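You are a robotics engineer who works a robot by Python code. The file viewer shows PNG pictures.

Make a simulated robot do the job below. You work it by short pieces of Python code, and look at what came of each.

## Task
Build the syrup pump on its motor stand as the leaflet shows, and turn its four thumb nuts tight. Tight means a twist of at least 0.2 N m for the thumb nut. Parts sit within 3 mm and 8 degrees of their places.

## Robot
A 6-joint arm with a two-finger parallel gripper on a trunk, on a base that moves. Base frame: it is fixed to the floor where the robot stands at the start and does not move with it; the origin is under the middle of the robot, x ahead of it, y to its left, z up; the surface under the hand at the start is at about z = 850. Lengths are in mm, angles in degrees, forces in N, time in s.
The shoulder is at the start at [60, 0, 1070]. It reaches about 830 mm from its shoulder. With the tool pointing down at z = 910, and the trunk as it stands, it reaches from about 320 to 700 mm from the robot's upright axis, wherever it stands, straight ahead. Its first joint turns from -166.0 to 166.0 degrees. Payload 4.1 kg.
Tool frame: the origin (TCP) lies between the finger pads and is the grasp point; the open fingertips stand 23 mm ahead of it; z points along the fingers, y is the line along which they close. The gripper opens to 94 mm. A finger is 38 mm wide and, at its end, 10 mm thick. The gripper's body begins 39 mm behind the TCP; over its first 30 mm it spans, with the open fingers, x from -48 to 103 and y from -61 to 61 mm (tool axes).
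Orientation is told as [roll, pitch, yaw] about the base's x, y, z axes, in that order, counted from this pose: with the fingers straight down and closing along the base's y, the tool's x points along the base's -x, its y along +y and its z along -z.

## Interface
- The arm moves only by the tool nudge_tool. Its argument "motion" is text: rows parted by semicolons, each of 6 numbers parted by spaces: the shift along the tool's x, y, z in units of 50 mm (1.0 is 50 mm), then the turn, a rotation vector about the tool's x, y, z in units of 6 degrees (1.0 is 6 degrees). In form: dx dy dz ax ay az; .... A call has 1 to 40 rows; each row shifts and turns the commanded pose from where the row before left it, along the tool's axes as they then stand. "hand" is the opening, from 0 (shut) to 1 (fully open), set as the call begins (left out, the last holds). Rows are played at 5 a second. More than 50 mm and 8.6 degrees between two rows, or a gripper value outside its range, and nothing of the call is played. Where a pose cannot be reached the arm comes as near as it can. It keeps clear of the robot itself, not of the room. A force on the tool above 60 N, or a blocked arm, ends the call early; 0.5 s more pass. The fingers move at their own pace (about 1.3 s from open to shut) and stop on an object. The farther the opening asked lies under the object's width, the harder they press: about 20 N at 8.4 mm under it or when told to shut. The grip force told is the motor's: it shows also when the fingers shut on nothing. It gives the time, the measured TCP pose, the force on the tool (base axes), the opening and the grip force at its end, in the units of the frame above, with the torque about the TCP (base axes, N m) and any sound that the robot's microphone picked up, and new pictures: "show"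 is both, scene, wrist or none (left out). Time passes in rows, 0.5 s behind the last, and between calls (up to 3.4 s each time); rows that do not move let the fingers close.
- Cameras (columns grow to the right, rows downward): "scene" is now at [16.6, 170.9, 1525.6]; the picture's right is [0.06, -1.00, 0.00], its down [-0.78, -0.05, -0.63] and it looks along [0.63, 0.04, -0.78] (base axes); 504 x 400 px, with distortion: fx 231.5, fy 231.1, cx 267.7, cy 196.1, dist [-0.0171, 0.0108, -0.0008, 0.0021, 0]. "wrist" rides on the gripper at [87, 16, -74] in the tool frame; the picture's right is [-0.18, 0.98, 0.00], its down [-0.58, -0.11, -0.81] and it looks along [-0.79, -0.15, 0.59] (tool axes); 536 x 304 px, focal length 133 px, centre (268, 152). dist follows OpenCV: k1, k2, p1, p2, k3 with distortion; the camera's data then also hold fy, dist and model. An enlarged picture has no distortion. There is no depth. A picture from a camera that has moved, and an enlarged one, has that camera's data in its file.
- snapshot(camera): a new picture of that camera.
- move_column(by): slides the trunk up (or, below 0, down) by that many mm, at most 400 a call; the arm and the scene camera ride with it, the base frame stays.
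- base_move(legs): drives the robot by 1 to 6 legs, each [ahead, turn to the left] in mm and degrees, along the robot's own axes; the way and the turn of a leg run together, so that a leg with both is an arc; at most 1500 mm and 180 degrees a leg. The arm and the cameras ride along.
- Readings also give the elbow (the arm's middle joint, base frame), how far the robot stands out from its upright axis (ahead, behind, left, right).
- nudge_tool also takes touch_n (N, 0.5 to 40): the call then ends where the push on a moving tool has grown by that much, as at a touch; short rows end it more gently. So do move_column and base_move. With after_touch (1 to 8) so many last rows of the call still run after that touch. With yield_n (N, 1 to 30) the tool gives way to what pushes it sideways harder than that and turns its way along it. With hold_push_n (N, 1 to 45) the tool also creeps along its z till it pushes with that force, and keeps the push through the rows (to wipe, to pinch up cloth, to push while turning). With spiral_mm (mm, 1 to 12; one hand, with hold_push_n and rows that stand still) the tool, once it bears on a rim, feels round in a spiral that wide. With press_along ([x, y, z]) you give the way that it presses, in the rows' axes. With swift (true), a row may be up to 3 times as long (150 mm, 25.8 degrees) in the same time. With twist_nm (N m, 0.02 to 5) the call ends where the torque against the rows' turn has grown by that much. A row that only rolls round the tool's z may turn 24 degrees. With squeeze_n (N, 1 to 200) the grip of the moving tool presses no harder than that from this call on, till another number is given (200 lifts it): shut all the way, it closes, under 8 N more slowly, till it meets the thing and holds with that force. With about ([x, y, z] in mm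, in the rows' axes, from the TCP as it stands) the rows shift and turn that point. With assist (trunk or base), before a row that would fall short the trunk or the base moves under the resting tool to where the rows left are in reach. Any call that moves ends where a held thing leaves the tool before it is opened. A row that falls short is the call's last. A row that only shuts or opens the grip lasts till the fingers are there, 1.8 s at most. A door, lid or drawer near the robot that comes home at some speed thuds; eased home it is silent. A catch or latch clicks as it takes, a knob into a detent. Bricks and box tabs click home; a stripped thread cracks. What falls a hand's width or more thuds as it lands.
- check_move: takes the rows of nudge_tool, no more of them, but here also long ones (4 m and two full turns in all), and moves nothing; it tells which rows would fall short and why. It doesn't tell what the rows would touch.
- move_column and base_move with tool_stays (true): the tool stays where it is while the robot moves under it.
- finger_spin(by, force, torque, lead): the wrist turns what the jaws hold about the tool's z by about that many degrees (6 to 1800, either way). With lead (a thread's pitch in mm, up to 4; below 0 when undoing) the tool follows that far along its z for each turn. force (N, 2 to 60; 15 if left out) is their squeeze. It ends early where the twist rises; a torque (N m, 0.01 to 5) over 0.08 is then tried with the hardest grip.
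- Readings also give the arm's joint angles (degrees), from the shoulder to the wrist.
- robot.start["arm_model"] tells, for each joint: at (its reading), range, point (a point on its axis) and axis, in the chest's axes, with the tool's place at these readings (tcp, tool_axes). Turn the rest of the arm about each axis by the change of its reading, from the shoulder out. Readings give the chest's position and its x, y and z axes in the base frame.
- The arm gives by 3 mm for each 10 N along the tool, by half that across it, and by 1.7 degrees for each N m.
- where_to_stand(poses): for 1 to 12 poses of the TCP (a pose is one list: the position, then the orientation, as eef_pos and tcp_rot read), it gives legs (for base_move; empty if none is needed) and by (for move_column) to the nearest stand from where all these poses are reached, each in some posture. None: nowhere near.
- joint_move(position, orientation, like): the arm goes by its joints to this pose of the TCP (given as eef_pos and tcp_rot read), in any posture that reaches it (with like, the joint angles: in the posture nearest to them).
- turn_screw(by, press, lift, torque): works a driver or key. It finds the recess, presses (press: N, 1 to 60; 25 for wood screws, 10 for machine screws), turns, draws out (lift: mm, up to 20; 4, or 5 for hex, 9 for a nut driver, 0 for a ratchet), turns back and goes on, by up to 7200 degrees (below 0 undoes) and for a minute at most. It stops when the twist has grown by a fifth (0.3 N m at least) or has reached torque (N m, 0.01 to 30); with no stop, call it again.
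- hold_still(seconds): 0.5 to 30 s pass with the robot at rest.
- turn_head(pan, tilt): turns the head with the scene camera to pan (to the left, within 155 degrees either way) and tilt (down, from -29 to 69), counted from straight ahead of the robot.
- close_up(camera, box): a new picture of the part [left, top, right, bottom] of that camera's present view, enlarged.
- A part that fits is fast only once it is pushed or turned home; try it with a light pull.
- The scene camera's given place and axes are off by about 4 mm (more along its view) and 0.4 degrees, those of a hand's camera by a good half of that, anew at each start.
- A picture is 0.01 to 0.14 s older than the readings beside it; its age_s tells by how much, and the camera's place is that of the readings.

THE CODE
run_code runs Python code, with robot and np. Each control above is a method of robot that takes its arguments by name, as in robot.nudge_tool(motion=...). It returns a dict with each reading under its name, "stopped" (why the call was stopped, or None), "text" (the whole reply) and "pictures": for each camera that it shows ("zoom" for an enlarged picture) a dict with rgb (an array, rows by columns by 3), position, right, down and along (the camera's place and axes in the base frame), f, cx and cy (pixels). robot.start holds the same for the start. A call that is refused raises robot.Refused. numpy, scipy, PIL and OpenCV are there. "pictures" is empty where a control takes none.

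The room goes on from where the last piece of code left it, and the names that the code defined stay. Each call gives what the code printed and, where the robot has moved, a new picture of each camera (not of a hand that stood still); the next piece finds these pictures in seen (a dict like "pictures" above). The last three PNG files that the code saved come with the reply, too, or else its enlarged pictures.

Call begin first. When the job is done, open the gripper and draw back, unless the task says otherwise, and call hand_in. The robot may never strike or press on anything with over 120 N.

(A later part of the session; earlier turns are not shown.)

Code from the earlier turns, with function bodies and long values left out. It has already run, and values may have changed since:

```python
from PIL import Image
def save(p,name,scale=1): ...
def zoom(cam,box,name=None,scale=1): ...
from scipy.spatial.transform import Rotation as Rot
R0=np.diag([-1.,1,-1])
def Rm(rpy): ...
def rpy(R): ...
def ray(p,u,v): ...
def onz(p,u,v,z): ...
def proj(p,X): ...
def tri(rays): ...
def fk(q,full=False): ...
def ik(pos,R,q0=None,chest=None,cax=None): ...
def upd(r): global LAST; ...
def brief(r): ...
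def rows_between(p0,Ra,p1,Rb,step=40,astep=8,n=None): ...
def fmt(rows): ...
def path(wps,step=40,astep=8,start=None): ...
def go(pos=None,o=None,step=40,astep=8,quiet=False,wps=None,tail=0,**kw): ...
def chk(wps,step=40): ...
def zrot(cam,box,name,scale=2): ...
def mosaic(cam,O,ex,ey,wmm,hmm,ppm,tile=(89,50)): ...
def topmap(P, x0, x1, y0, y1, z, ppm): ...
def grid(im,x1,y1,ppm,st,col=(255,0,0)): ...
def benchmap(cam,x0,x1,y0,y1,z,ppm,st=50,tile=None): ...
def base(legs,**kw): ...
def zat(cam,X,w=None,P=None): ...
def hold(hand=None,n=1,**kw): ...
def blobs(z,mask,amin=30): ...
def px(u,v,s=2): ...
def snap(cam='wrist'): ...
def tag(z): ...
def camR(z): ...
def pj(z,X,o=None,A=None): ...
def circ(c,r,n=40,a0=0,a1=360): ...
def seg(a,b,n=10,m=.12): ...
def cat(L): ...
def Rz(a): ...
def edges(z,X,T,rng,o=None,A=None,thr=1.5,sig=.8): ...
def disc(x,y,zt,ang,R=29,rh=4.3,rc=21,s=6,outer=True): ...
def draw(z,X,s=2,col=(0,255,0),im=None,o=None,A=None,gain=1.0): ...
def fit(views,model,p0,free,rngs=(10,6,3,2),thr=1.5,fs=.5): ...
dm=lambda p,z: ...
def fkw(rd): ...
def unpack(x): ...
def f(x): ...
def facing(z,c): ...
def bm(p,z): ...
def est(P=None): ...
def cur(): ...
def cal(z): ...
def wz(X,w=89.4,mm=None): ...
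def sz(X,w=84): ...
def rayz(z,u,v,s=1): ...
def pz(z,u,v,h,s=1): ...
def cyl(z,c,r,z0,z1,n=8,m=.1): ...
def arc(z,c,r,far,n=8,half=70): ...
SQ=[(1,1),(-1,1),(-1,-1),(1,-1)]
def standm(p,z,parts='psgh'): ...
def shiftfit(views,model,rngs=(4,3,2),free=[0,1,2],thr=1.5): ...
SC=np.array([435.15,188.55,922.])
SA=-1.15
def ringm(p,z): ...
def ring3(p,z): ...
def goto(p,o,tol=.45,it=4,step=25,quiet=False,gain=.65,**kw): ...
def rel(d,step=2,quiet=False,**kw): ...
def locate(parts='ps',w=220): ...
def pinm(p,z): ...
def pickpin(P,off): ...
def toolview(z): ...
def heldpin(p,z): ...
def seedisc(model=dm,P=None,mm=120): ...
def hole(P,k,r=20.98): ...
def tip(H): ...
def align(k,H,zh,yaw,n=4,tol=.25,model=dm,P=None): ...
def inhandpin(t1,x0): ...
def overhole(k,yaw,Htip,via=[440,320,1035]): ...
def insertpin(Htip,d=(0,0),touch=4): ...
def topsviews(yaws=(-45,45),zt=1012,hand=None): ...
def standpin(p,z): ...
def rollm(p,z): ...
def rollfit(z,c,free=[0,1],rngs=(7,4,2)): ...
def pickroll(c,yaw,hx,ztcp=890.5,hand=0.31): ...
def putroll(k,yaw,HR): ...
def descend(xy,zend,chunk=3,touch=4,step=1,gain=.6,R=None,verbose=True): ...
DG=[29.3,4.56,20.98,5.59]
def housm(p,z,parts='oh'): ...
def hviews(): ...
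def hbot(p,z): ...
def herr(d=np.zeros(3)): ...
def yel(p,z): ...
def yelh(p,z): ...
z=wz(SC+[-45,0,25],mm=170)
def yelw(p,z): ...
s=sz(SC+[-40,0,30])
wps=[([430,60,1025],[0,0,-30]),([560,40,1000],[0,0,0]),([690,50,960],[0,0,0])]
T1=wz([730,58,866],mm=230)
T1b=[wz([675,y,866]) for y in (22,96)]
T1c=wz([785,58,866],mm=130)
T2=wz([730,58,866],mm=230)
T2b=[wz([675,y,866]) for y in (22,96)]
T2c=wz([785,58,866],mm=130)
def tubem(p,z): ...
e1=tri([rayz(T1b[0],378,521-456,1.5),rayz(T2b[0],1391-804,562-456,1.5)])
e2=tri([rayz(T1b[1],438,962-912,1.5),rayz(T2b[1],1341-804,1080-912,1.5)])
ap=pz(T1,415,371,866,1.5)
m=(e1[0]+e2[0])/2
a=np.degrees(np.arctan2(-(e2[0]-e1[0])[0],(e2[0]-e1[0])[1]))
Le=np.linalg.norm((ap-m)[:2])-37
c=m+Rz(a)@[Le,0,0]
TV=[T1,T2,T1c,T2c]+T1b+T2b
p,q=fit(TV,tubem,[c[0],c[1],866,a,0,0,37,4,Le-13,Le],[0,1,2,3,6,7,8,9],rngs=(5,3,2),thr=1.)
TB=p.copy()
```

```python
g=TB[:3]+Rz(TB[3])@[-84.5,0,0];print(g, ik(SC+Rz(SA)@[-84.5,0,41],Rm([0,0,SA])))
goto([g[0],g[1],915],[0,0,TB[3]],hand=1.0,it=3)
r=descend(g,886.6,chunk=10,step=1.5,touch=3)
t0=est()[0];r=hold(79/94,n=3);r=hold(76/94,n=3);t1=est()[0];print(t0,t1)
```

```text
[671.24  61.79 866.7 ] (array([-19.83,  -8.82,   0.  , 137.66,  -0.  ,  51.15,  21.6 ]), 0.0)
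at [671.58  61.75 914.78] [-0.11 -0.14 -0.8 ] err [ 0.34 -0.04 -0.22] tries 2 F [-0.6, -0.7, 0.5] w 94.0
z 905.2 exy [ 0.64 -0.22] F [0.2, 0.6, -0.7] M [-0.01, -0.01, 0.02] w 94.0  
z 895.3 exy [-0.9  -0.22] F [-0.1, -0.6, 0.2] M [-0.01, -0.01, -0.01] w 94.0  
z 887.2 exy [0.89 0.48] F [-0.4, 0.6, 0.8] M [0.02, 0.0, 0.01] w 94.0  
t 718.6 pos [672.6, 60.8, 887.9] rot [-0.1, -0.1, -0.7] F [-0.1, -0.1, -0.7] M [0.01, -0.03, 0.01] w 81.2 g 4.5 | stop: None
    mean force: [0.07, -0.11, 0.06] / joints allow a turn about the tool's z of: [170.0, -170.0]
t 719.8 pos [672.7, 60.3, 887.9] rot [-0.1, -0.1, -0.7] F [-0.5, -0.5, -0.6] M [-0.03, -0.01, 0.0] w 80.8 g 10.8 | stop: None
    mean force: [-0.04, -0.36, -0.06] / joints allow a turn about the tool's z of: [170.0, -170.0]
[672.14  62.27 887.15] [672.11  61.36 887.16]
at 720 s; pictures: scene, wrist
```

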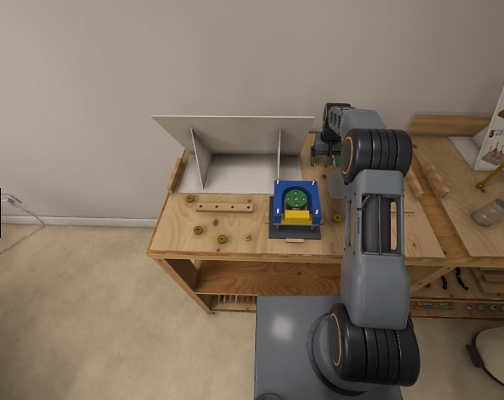

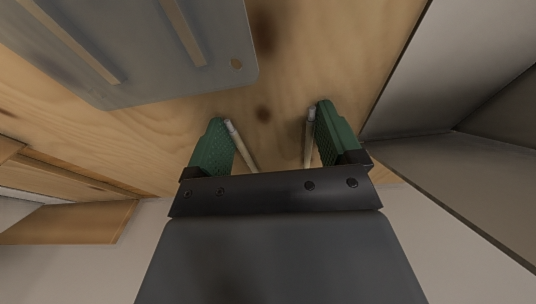

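```python
r=hold(73/94,n=3);t1,R1=est();Q=(R1@R0).T
def tviews():
    t,R=est();return [toolview(wz(t+R@R0@np.array(c),mm=m)) for c,m in (([5,-37,-21],100),([5,37,-21],100),([20,0,-21],200))]
def tubeh(p,z):
    # pose given at the gripped ends
    q=np.array(p,float);q[:3]=q[:3]+Rot.from_euler('xy',q[4:6],degrees=True).as_matrix()@Rz(q[3])@[84.5,0,0];return tubem(q,z)
TV0=tviews();p0=np.r_[Q@(g-t1),TB[3]-rpy(R1)[2],0,0,TB[6:]];p0[2]=866.2-t1[2]
p0,q=fit(TV0,tubeh,p0,[0,1,3],rngs=(6,4,2),thr=1.);print(p0,q);print(fit(TV0,tubeh,p0,[0,1,2,3,4,5],rngs=(3,2),thr=1.))
rel([0,0,40],step=4)
TV1=tviews();p1,q=fit(TV1,tubeh,p0,[0,1,2,3,4,5],rngs=(6,4,2),thr=1.);print(p1,q)
Image.fromarray(np.vstack([draw(z,tubeh(p1,z)[0],1.5,gain=1.4) for z in TV1])).save('a.png')
```

```text
t 720.6 pos [672.7, 60.3, 887.8] rot [-0.1, -0.1, -0.7] F [0.5, -0.1, 0.3] M [0.01, -0.02, 0.0] w 80.8 g 19.5 | stop: None
    mean force: [0.3, -0.17, -0.01] / joints allow a turn about the tool's z of: [170.0, -170.0]
[ -0.93   0.15 -20.94  -0.17   0.     0.    36.8    3.91  87.59  99.19] (0.49, 128, 522)
(array([ -1.53,   0.4 , -20.35,  -0.35,  -0.42,   0.13,  36.8 ,   3.91,  87.59,  99.19]), (0.32, 164, 522))
now [671.37  60.88 926.65] [-0.21 -0.11 -0.77] F [-0.5, -0.4, 0.0] M [0.03, 0.03, -0.01] w 80.8 
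[ -1.72   0.51 -20.17  -0.28  -0.43   0.49  36.8    3.91  87.59  99.19] (0.43, 140, 522)
at 723 s; pictures: scene, wrist, a.png
```

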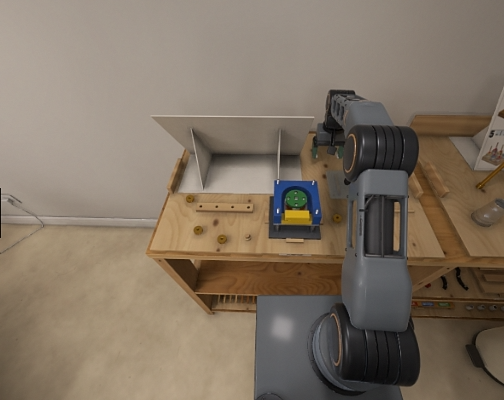

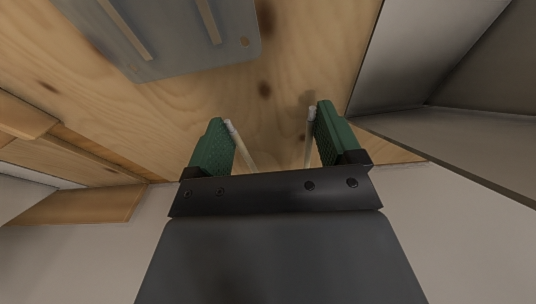

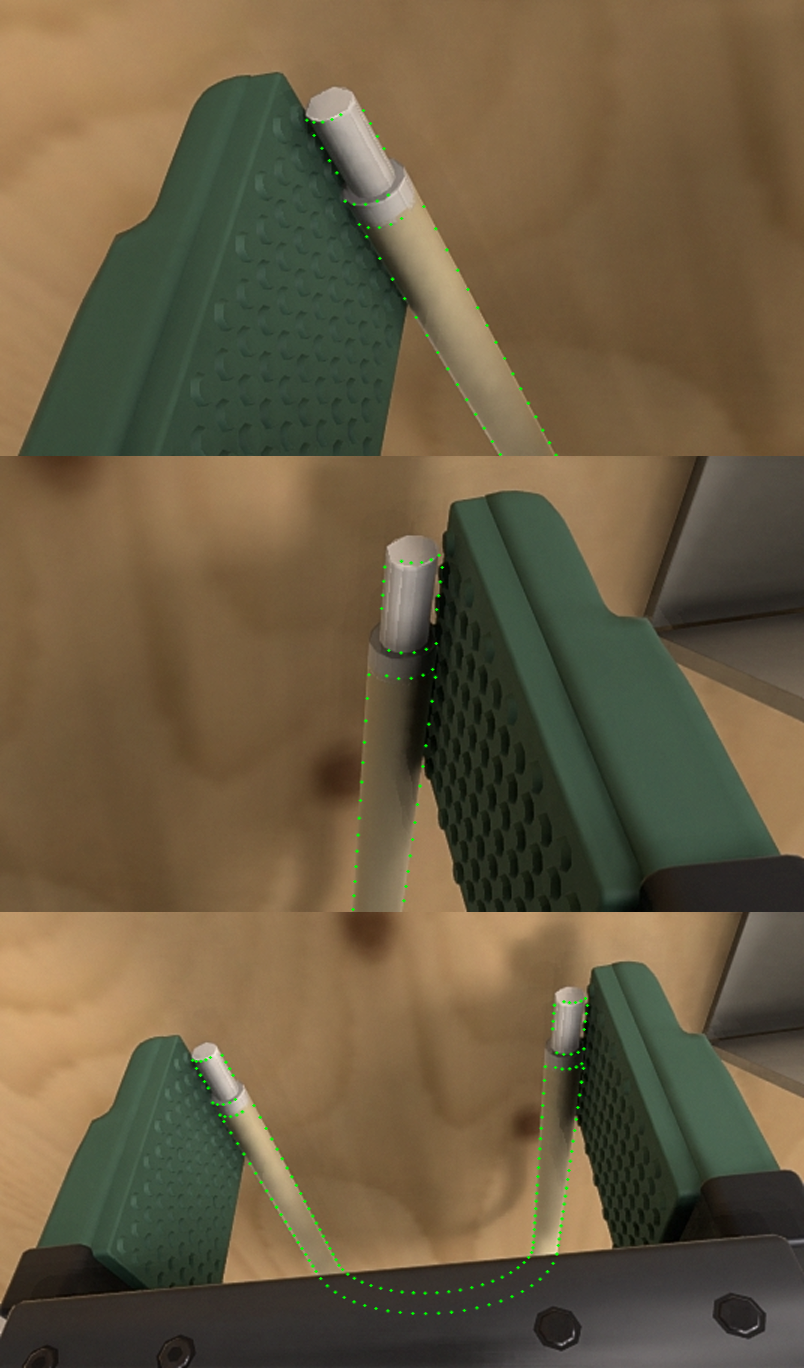

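```python
HT=np.array([83.2,0.0,-20.8]);HTa=-0.22
HC=np.array([435.4,188.4,961.3]);HA=-0.95
R=Rm([0,-0.3,HA-HTa]);tg=HC+[-0.4,0,0]-R@R0@HT;print(tg)
wps=[([660,55,990],None),([420,55,1025],None),([356,110,1025],R),([tg[0],tg[1],1022],R)];chk(wps)
go(wps=wps,step=25,quiet=True)
goto([tg[0],tg[1],996],R,step=5,it=2)
def seehous():
    zs=[wz(SC+[-35,0,39],w=230),wz(SC+[-50,50,39],mm=90),wz(SC+[-50,-50,39],mm=90)]
    def m(p,z):
        q=np.array(p,float);q[:3]=q[:3]+Rz(q[3])@[0,0,0];return hbot(q,z)
    p,q=fit(zs,m,[*HC,HA,0,0,62,41.7,3.7],[0,1,2,3],rngs=(5,3,2),thr=1.);return p,q,zs
p,q,zs=seehous();print(p,q)
Image.fromarray(draw(zs[0],hbot(p,zs[0])[0],gain=1.5)).save('a.png');save(sz(SC+[-20,0,40]),'b.png',2)
```

```text
[351.7  189.46 981.66]
every row is in reach
at [351.06 189.33 995.61] [-0.25 -0.38 -0.7 ] err [-0.64 -0.13 -0.39] tries 2 F [-0.7, 0.5, -0.8] w 80.8
[434.6  188.52 961.9   -1.51   0.     0.    62.    41.7    3.7 ] (0.45, 134, 780)
at 730 s; pictures: scene, wrist, a.png, b.png
```

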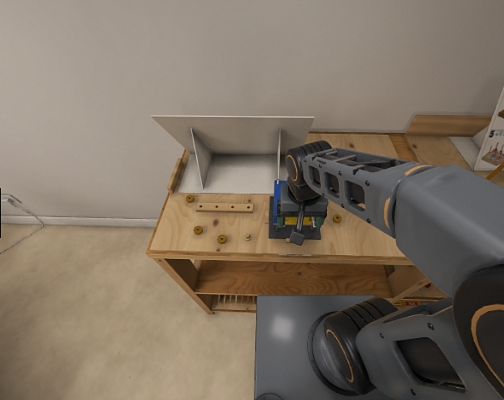

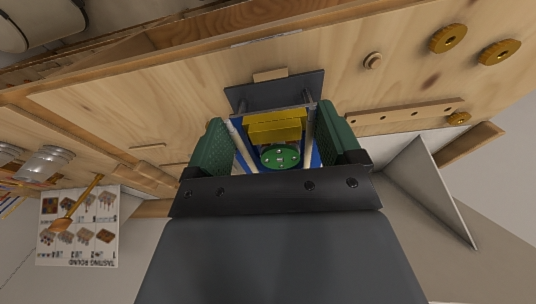

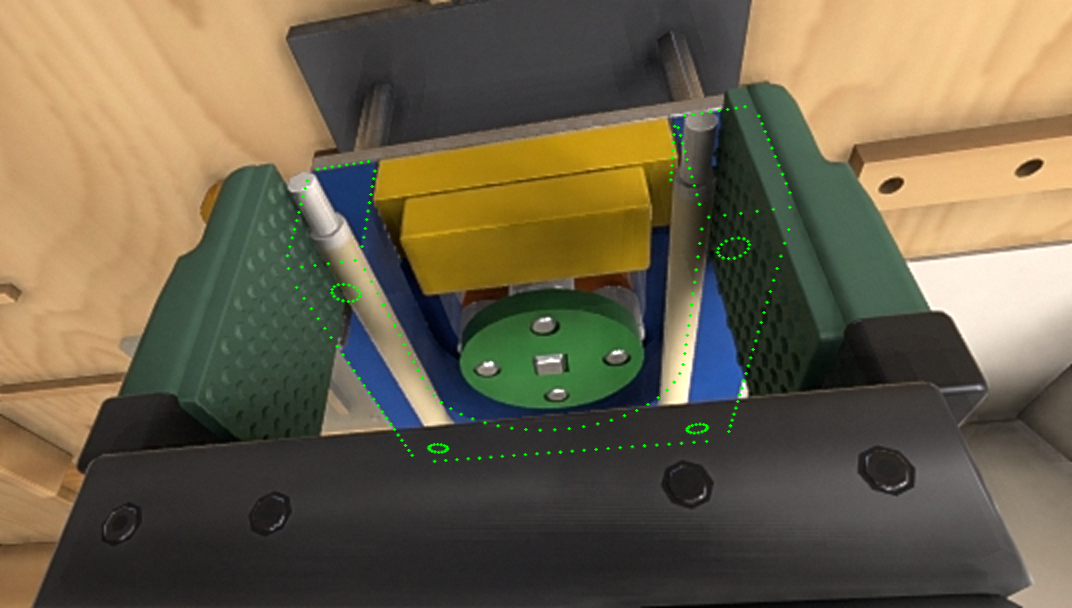

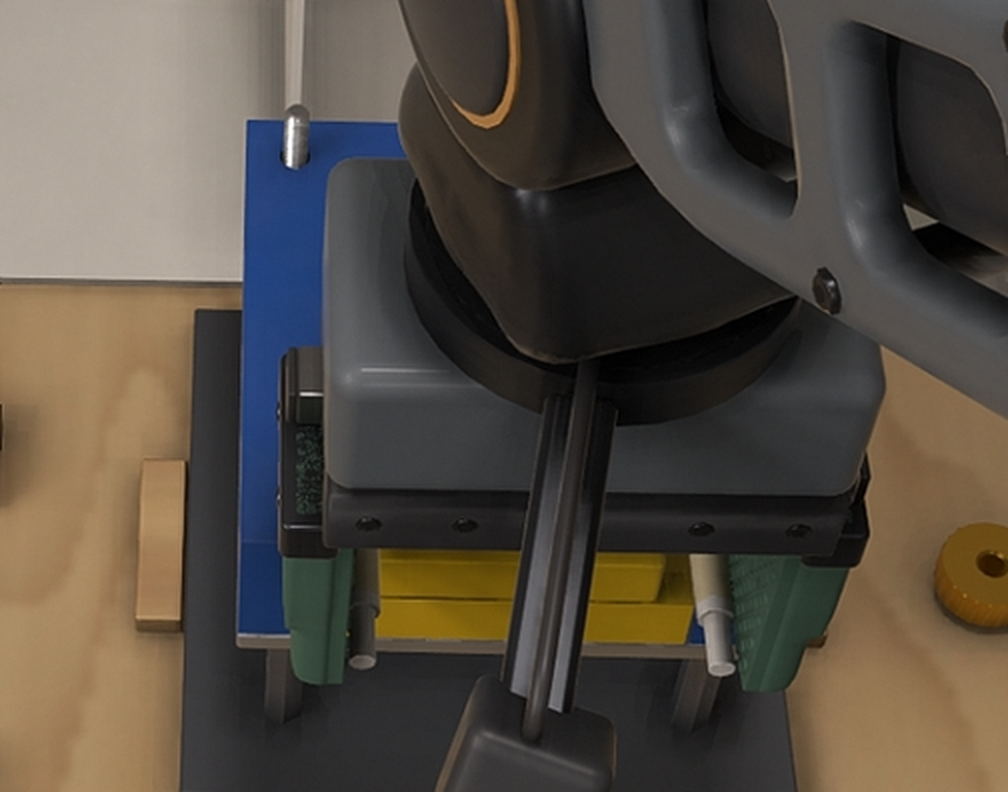

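```python
tg[:2]=[351.4,189.5]
def tubecheck():
    p,q=fit(tviews(),tubeh,p1,[0,1,2,3,4,5],rngs=(8,5,3,2),thr=1.);print('   in hand',p[:6],q);return p
for zz in (986,980,974):
    r=descend(tg,zz,chunk=3.2,step=.8,touch=2.5,R=R);p=tubecheck()
    if r['stopped'] or abs(p[5]-p1[5])>1.2: break
```

```text
z 992.5 exy [-0.43  0.04] F [0.5, 0.9, 0.3] M [0.02, 0.0, 0.01] w 80.8  
z 990.1 exy [-0.52  0.02] F [0.0, 0.0, -0.3] M [0.02, -0.03, 0.02] w 80.8  
z 986.5 exy [0.43 0.29] F [-0.1, 0.2, 0.0] M [-0.01, 0.0, -0.01] w 80.8  
   in hand [ -1.45   0.21 -20.19  -0.24   0.28   0.45] (0.37, 166, 522)
z 984.1 exy [ 0.8  -0.06] F [0.7, -0.3, -0.9] M [-0.02, -0.02, 0.0] w 80.8  
z 980.6 exy [-0.87  0.25] F [-0.4, -0.6, -0.1] M [0.02, -0.01, -0.01] w 80.8  
   in hand [ -1.65   0.21 -20.05  -0.27   0.3   -0.37] (0.41, 162, 522)
z 978.0 exy [-0.36  0.45] F [0.0, 0.7, 1.0] M [0.01, 0.01, 0.01] w 80.8  
z 977.7 exy [-0.6  0.4] F [0.3, 0.4, 0.4] M [0.03, 0.06, -0.03] w 80.8 STOP stopped in row 2: the force on the tool changed by as much a 
   in hand [ -1.52   0.16 -20.15  -0.24   0.34  -0.93] (0.33, 159, 522)
at 738 s; pictures: scene, wrist, 1406_zoom.png, 1408_zoom.png, 1410_zoom.png
```

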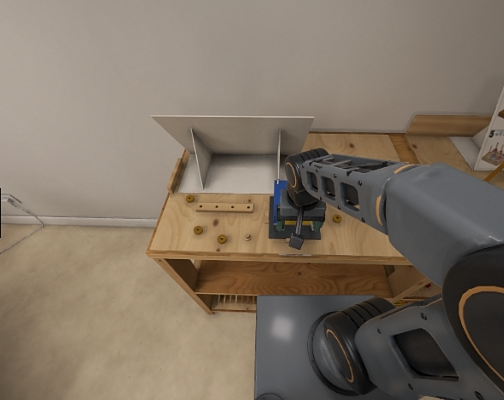

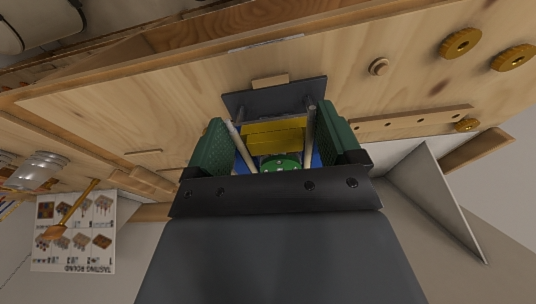

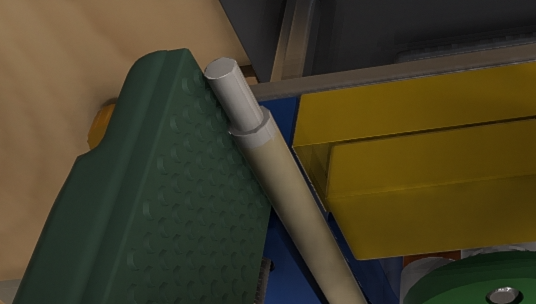

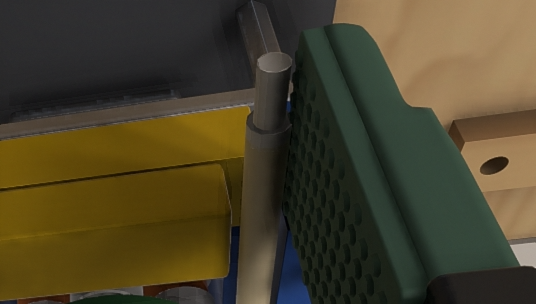

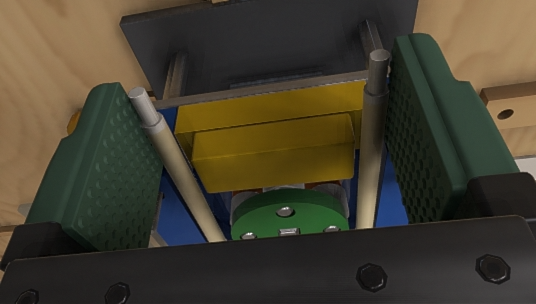

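```python
t,Rt=est();print(t,rpy(Rt));pt=tubecheck()
zs=[wz([375,150,945],mm=80),wz([375,228,945],mm=80),wz([390,189,945],mm=150)]
def yfront(p,z):
    x,y,zt,a=p;w,l1,l2=12,31.7,40.5;L=[seg([-w,-l2,-31.7],[-w,l2,-31.7],20,.03),seg([-w,-l2,-16],[-w,l2,-16],20,.03),seg([w,-l1,0],[w,l1,0],20,.05)]
    for s in (1,-1): L+=[seg([-w,s*l2,-31.7],[-w,s*l2,-16],8),seg([-w,s*l1,-16],[-w,s*l1,0],8),seg([-w,s*l1,0],[w,s*l1,0],8)]
    X,T=cat(L);Q=Rz(a);return np.array([x,y,zt])+X@Q.T,T@Q.T
py,q=fit(zs,yfront,[385.3,189.5,954.8,-1.2],[0,1,2,3],rngs=(6,4,2),thr=1.);print('yellow',py,q)
pg,q=fit(zs[2:],dm,np.r_[435,188.6,958.7,-1,DG],[0,1],rngs=(6,4,2));print('green',pg[:3],q)
Qh=Rot.from_euler('xy',pt[4:6],degrees=True).as_matrix()@Rz(pt[3])
def tw(v): return t+Rt@R0@(pt[:3]+Qh@(np.array(v)+[84.5,0,0]))
for n,v in dict(centre=[0,0,0],apex=[36.8,0,0],legL=[-50,36.8,0],legR=[-50,-36.8,0]).items(): print(n,tw(v),'in stand frame',Rz(SA).T@(tw(v)-SC))
Image.fromarray(np.vstack([draw(z,yfront(py,z)[0],1.5,gain=1.6) for z in zs])).save('a.png')
```

```text
[350.8  189.9  977.71] [-0.21 -0.28 -0.78]
   in hand [ -1.58   0.19 -20.09  -0.26   0.3   -0.78] (0.35, 156, 522)
yellow [384.95 189.36 954.94  -0.95] (0.34, 129, 324)
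green [434.28 188.96 958.7 ] (0.38, 72, 172)
centre [433.78 188.49 959.18] in stand frame [-1.37 -0.08 37.18]
apex [470.57 187.82 959.86] in stand frame [35.43 -0.01 37.86]
legL [384.47 226.2  958.32] in stand frame [-51.43  36.62  36.32]
legR [383.13 152.61 958.19] in stand frame [-51.29 -36.98  36.19]
at 738 s; pictures: a.png
```

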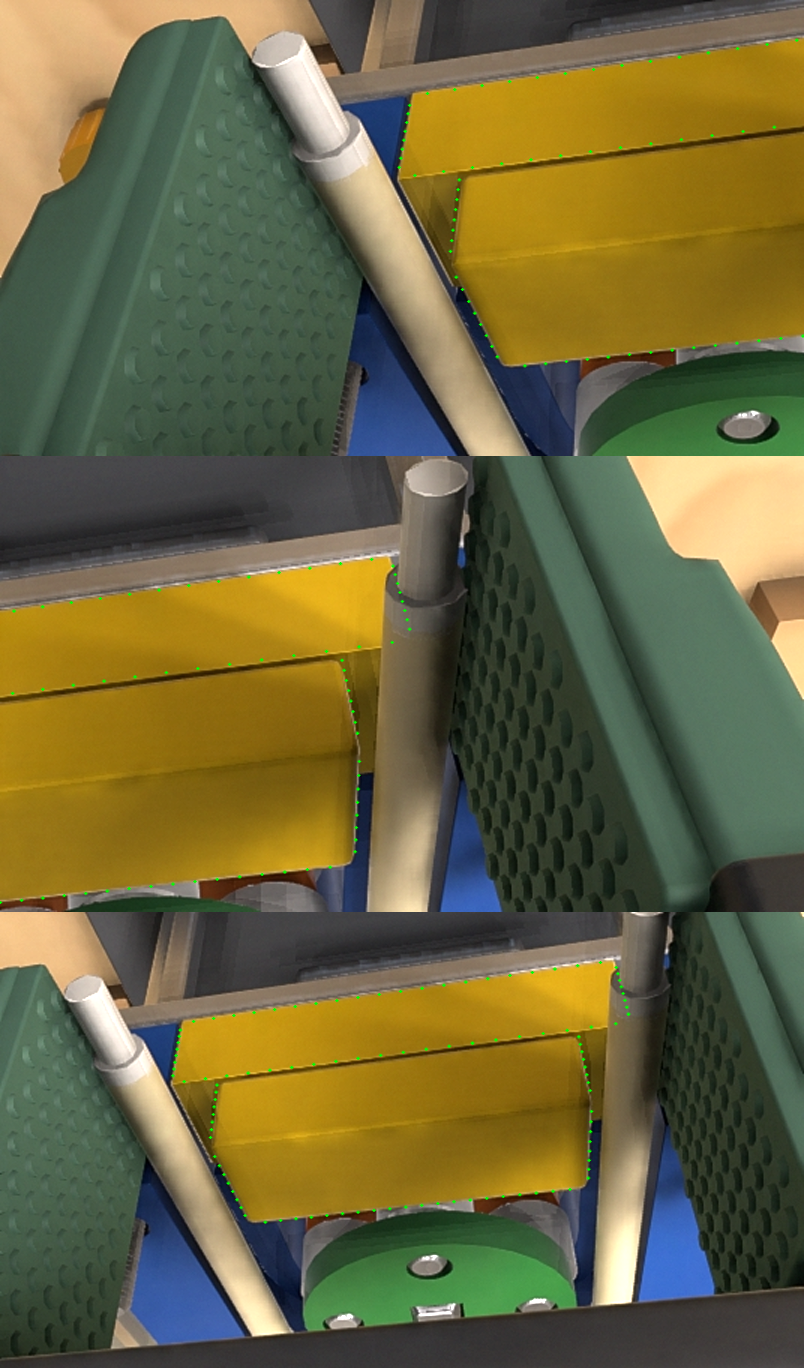

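```python
def meanF(s=1.0):
    r=upd(robot.hold_still(seconds=s));return np.array(r['mean force'])
print(meanF(1.5))
for i in range(3):
    r=rel([0.2,-0.1,-2],step=.5,touch_n=4,quiet=True);F=meanF();print(est()[0],rpy(est()[1]),F,r['moment']);pt=tubecheck()
    if r['stopped'] or pt[5]<-2.5: break
```

```text
[-0.31 -0.11  0.03]
[351.22 189.87 975.86] [-0.16 -0.31 -0.71] [-2.48 -0.04  0.45] [0.02, -0.03, -0.02]
   in hand [ -1.58   0.19 -20.14  -0.28   0.38  -1.1 ] (0.42, 154, 522)
[351.14 189.22 974.1 ] [-0.23 -0.3  -0.86] [-0.03  0.1  -0.02] [0.0, -0.05, 0.01]
   in hand [ -1.46   0.3  -20.23  -0.33   0.1   -1.1 ] (0.38, 151, 522)
[351.36 188.94 972.06] [-0.19 -0.25 -0.8 ] [-0.21  0.16  0.16] [0.04, 0.0, -0.02]
   in hand [ -1.21   0.31 -20.5   -0.36   0.17  -1.89] (0.35, 139, 522)
at 747 s; pictures: scene, wrist, 1448_zoom.png, 1450_zoom.png, 1452_zoom.png
```

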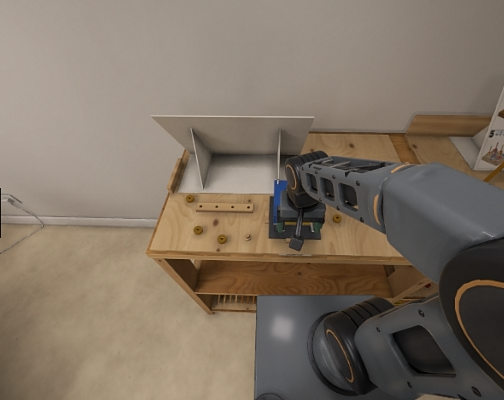

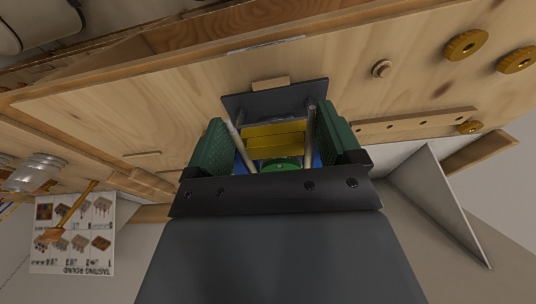

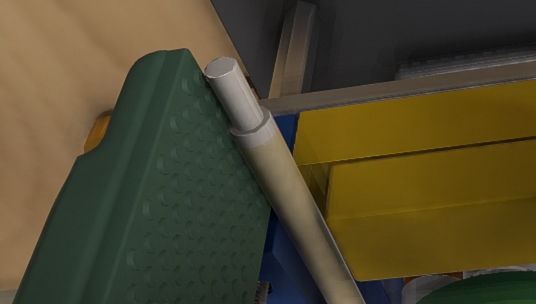

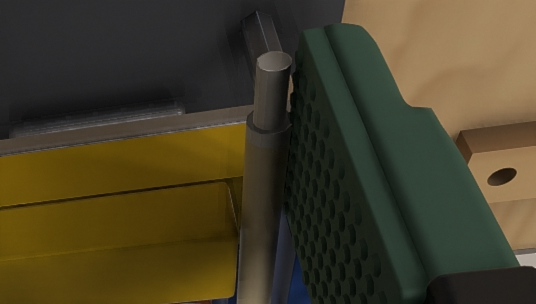

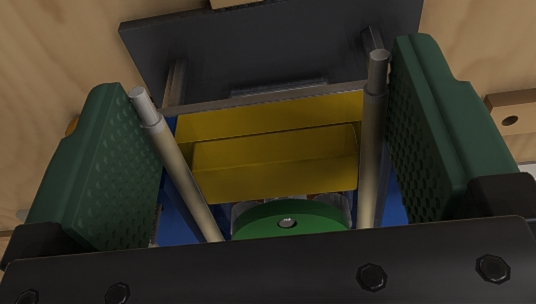

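```python
R=Rm([-0.1,1.2,-0.75]);tg[:2]=[350.9,189.3]
go([350.9,189.3,972.3],R,step=.5,astep=.5,tail=1,quiet=True);print(est()[0],rpy(est()[1]),meanF());pt=tubecheck()
for zz in (969,966,963.5,961.5):
    r=descend(tg,zz,chunk=3.5,step=.5,touch=4,R=R);F=meanF();print(est()[0],rpy(est()[1]),F);pt=tubecheck()
    if r['stopped'] or pt[5]<-3.5: break
```

```text
[350.17 189.24 971.78] [ 0.17  0.92 -0.81] [ 0.17 -0.16  0.1 ]
   in hand [ -1.48   0.29 -20.21  -0.41  -0.    -1.77] (0.35, 150, 522)
z 969.6 exy [0.26 0.57] F [-0.8, 0.0, 0.4] M [-0.01, 0.01, 0.01] w 80.8  
z 968.8 exy [ 0.35 -0.17] F [-0.5, -0.3, -0.8] M [-0.02, 0.01, 0.03] w 80.8  
[351.34 189.21 968.73] [-0.17  1.25 -0.73] [-0.27 -0.36 -0.18]
   in hand [ -1.47   0.22 -20.2   -0.37   0.22  -1.94] (0.4, 129, 522)
z 966.1 exy [ 0.23 -0.02] F [-0.5, -0.7, -0.6] M [-0.04, 0.03, -0.04] w 80.8  
[351.13 189.28 966.12] [-0.28  1.35 -0.82] [ 0.18 -0.01  0.1 ]
   in hand [ -1.51   0.28 -20.14  -0.4    0.05  -1.76] (0.45, 136, 522)
z 964.1 exy [0.05 0.27] F [-0.5, -0.3, 3.3] M [-0.02, -0.04, -0.03] w 80.8 STOP bearing with 3.3 N 
[351.06 189.45 964.46] [-0.14  1.1  -0.83] [-0.53 -0.38  3.08]
   in hand [ -1.47   0.27 -20.19  -0.41   0.09  -1.9 ] (0.44, 135, 522)
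at 757 s; pictures: scene, wrist, 1491_zoom.png, 1493_zoom.png, 1495_zoom.png
```

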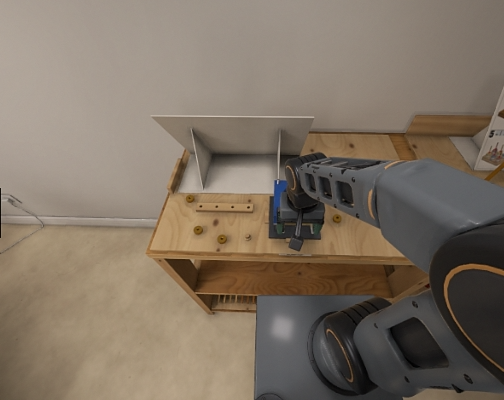

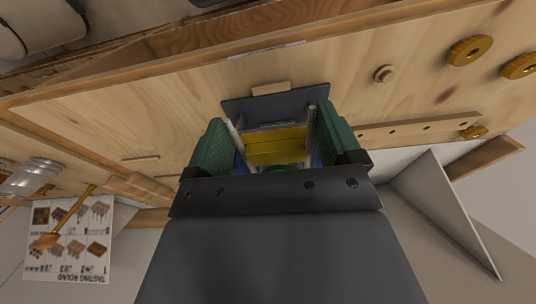

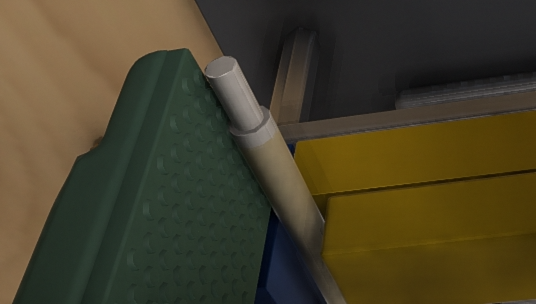

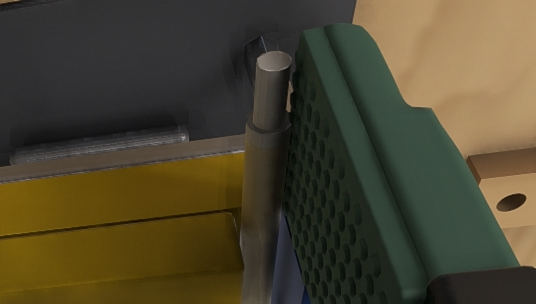

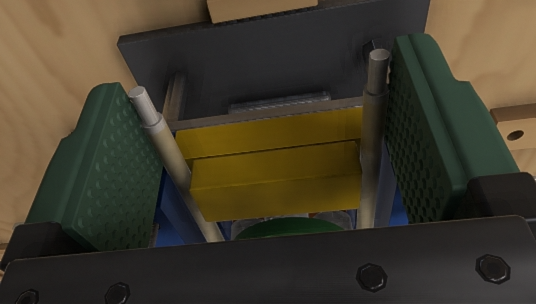

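```python
hold(0.96,n=3);rel([-1,0,50],step=6)
go([440,188,1030],[0,0,0],quiet=True,tail=1,hand=1.0,step=20);za=wz(SC+[-10,0,25],w=240)
go([430,188,1030],[0,0,90],quiet=True,tail=1);zb=wz(SC+[-25,0,25],w=240)
go([440,188,1030],[0,0,150],quiet=True,tail=1);zc=wz(SC+[-10,0,25],w=240)
P0=np.r_[SC[0],SC[1],943,SA,0,0,TB[6:]]
p,q=fit([za,zb,zc],tubem,P0,[0,1,2,3,4,5],rngs=(4,3,2),thr=1.);print(p,q)
Image.fromarray(np.vstack([draw(z,tubem(p,z)[0],1.5,gain=1.4) for z in (za,zb,zc)])).save('a.png')
```

```text
t 757.8 pos [351.5, 188.1, 963.9] rot [-0.1, 1.1, -0.7] F [0.2, 0.3, 0.6] M [0.02, 0.0, 0.02] w 90.8 g 0.0 | stop: None
    mean force: [-0.29, -0.28, 0.84] / joints allow a turn about the tool's z of: [150.0, -190.0]
now [ 350.55  189.84 1013.6 ] [-0.13  1.11 -0.69] F [1.4, 1.1, 0.5] M [0.01, 0.0, 0.01] w 90.8 
[435.5  187.86 944.51  -1.14   0.46  -0.27  36.8    3.91  87.59  99.19] (0.3, 221, 522)
at 767 s; pictures: scene, wrist, a.png
```

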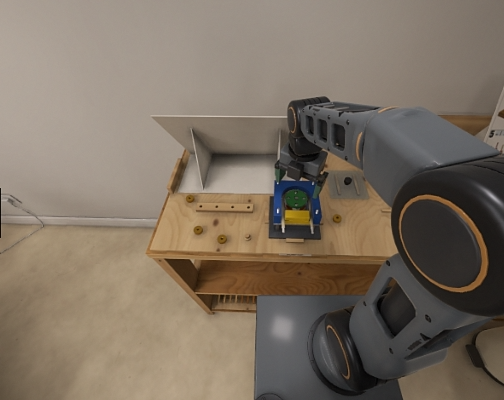

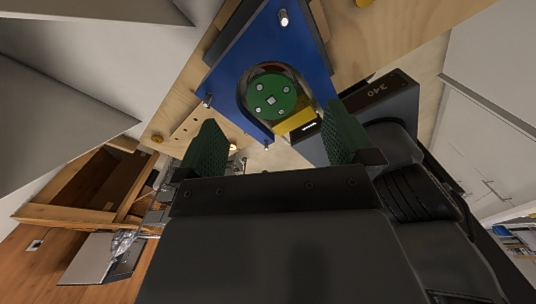

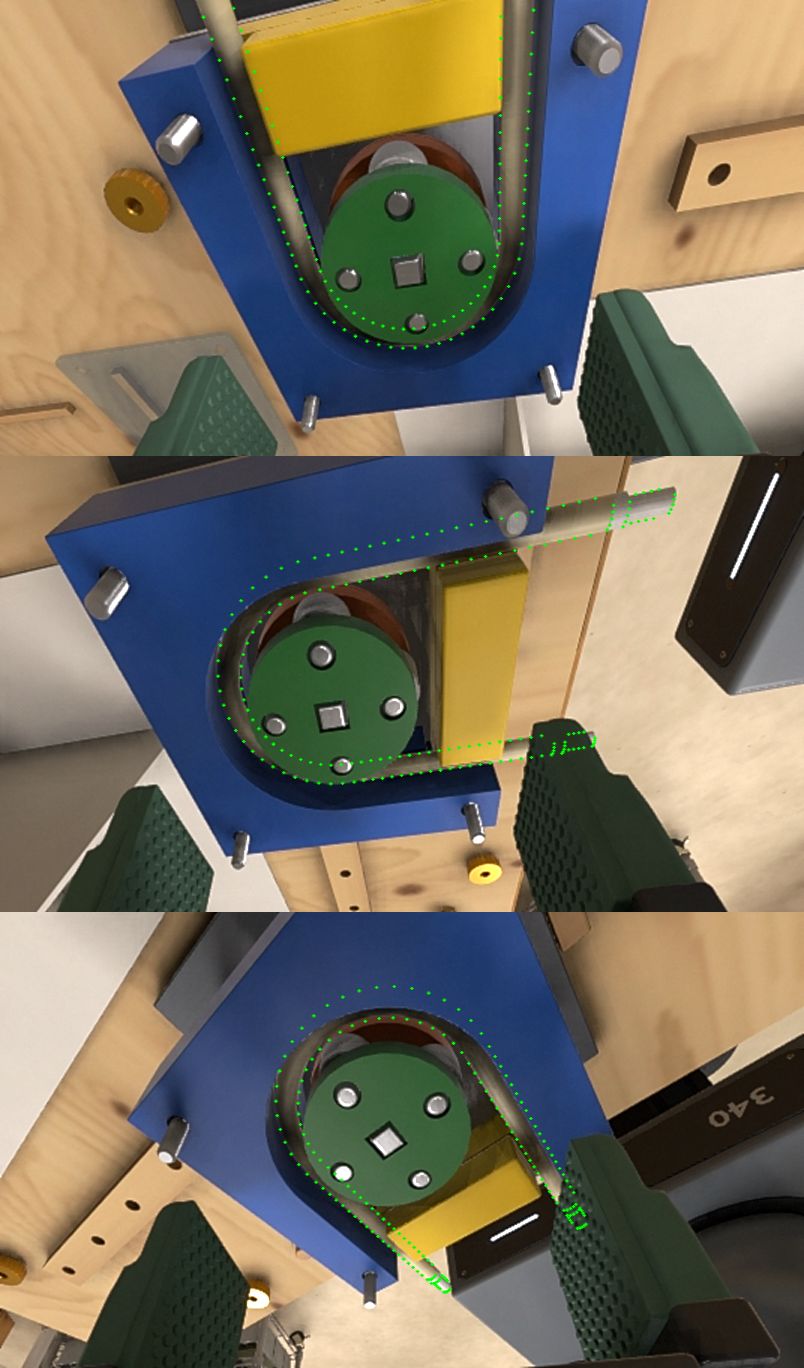

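```python
go(wps=[([450,80,1030],[0,0,60]),([565,0,1000],[0,0,0]),([570,0,975],[0,0,0])],quiet=True,tail=1,hand=0.9,step=30)
CV=[wz([572,0,872],w=220)]+[wz([572+50*a,50*b,872]) for a,b in SQ]+[wz([572,0,890])]
go([570,0,975],[0,0,70],quiet=True,tail=1)
CV2=[wz([572,0,872],w=220)]+[wz([572+50*a,50*b,872]) for a,b in SQ]+[wz([572,0,890])]
Image.fromarray(np.vstack([np.hstack([draw(z,np.zeros((0,3)),1.5,gain=1.3) for z in (CV[i],CV2[i])]) for i in (0,5,3)])).save('a.png')
```

```text
at 774 s; pictures: scene, wrist, a.png
```

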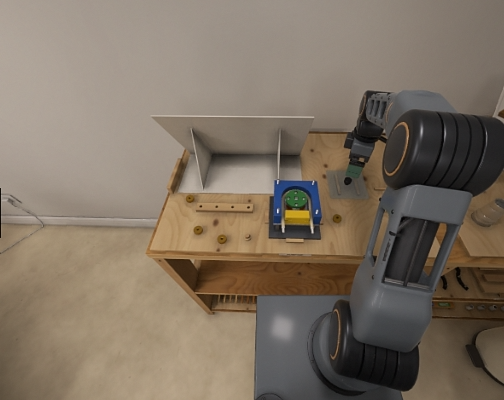

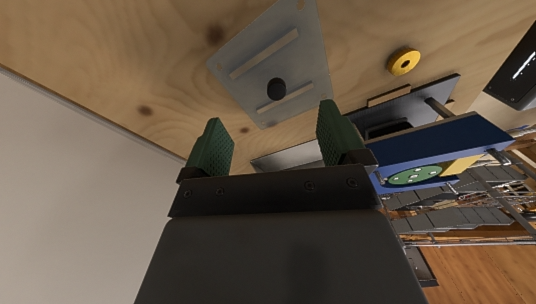

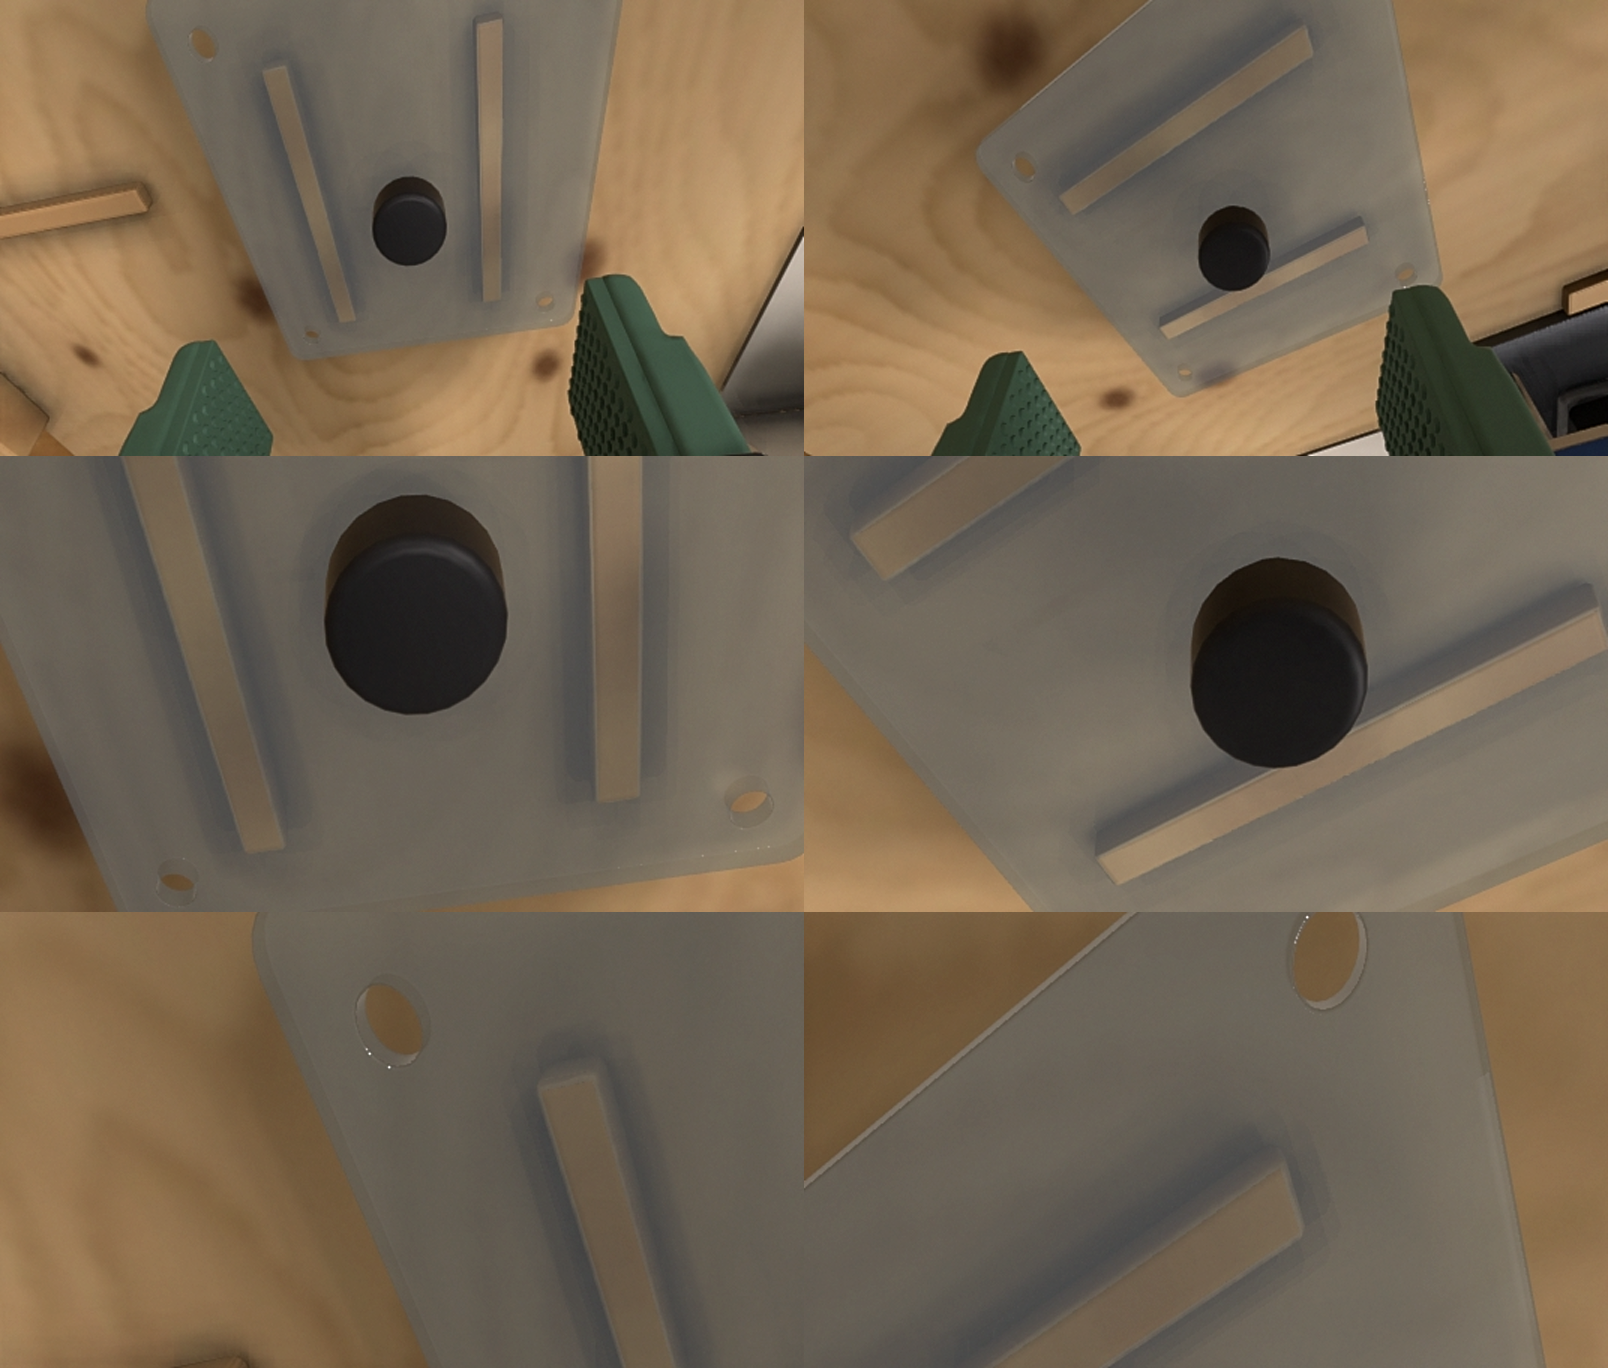

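```python
def covm(p,z,parts='ohk'):
    x,y,zb,a,rx,ry,hw,th,rh,dh,rk,zk0,zk1=p;Q=Rot.from_euler('xy',[rx,ry],degrees=True).as_matrix()@Rz(a);c=np.array([x,y,zb]);o=Q.T@(z['o']-c);L=[];zz={'o':o}
    if 'o' in parts:
        for k in range(4):
            Qk=Rz(90*k);h=0 if (Qk.T@o)[0]>hw else th
            L.append(seg(Qk@[hw,-hw,h],Qk@[hw,hw,h],24,.08))
    if 'h' in parts:
        for u,v in SQ: L+=[arc(zz,[dh*u,dh*v,th],rh,False,8,50),arc(zz,[dh*u,dh*v,0],rh,True,8,50)]
    if 'k' in parts: L+=[arc(zz,[0,0,zk1],rk,True,20,75),arc(zz,[0,0,zk0],rk,False,20,75)]
    X,T=cat(L);return c+X@Q.T,T@Q.T
k=tri([rayz(CV[5],416,625-456,1.5),rayz(CV2[5],1279-804,686-456,1.5)]);print('knob top',k)
hs=[tri([rayz(CV[0],204,44,1.5),rayz(CV2[3],1327-804,958-912,1.5)]),tri([rayz(CV[0],545,301,1.5),rayz(CV2[0],1185-804,372,1.5)]),tri([rayz(CV[0],312,334,1.5),rayz(CV2[0],1024-804,166,1.5)])];print(hs)
c=(hs[0][0]+hs[1][0])/2;d=hs[1][0]-hs[0][0];a=np.degrees(np.arctan2(d[1],d[0]))-45
P0=[c[0],c[1],c[2]-2,a,0,0,62,4,3.7,50,11,k[0][2]-c[2]-9,k[0][2]-c[2]+1]
p,q=fit(CV+CV2,covm,P0,[0,1,2,3,6,7,8,9,10,11,12],rngs=(6,4,3,2),thr=1.);print(p,q);CP=p.copy()
Image.fromarray(np.vstack([np.hstack([draw(z,covm(p,z)[0],1.5,gain=1.3) for z in (CV[i],CV2[i])]) for i in (0,5,3)])).save('a.png')
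```

```text
knob top (array([562.69,   3.71, 893.79]), [0.4, 0.4])
[(array([511.69, -44.93, 872.54]), [0.3, 0.3]), (array([613.84,  52.46, 872.46]), [0.32, 0.32]), (array([611.86, -47.72, 871.96]), [0.23, 0.23])]
[562.71   3.56 870.04  -1.26   0.     0.    61.73   4.98   3.67  50.    11.91  14.54  23.96] (0.41, 519, 2400)
at 774 s; pictures: a.png
```

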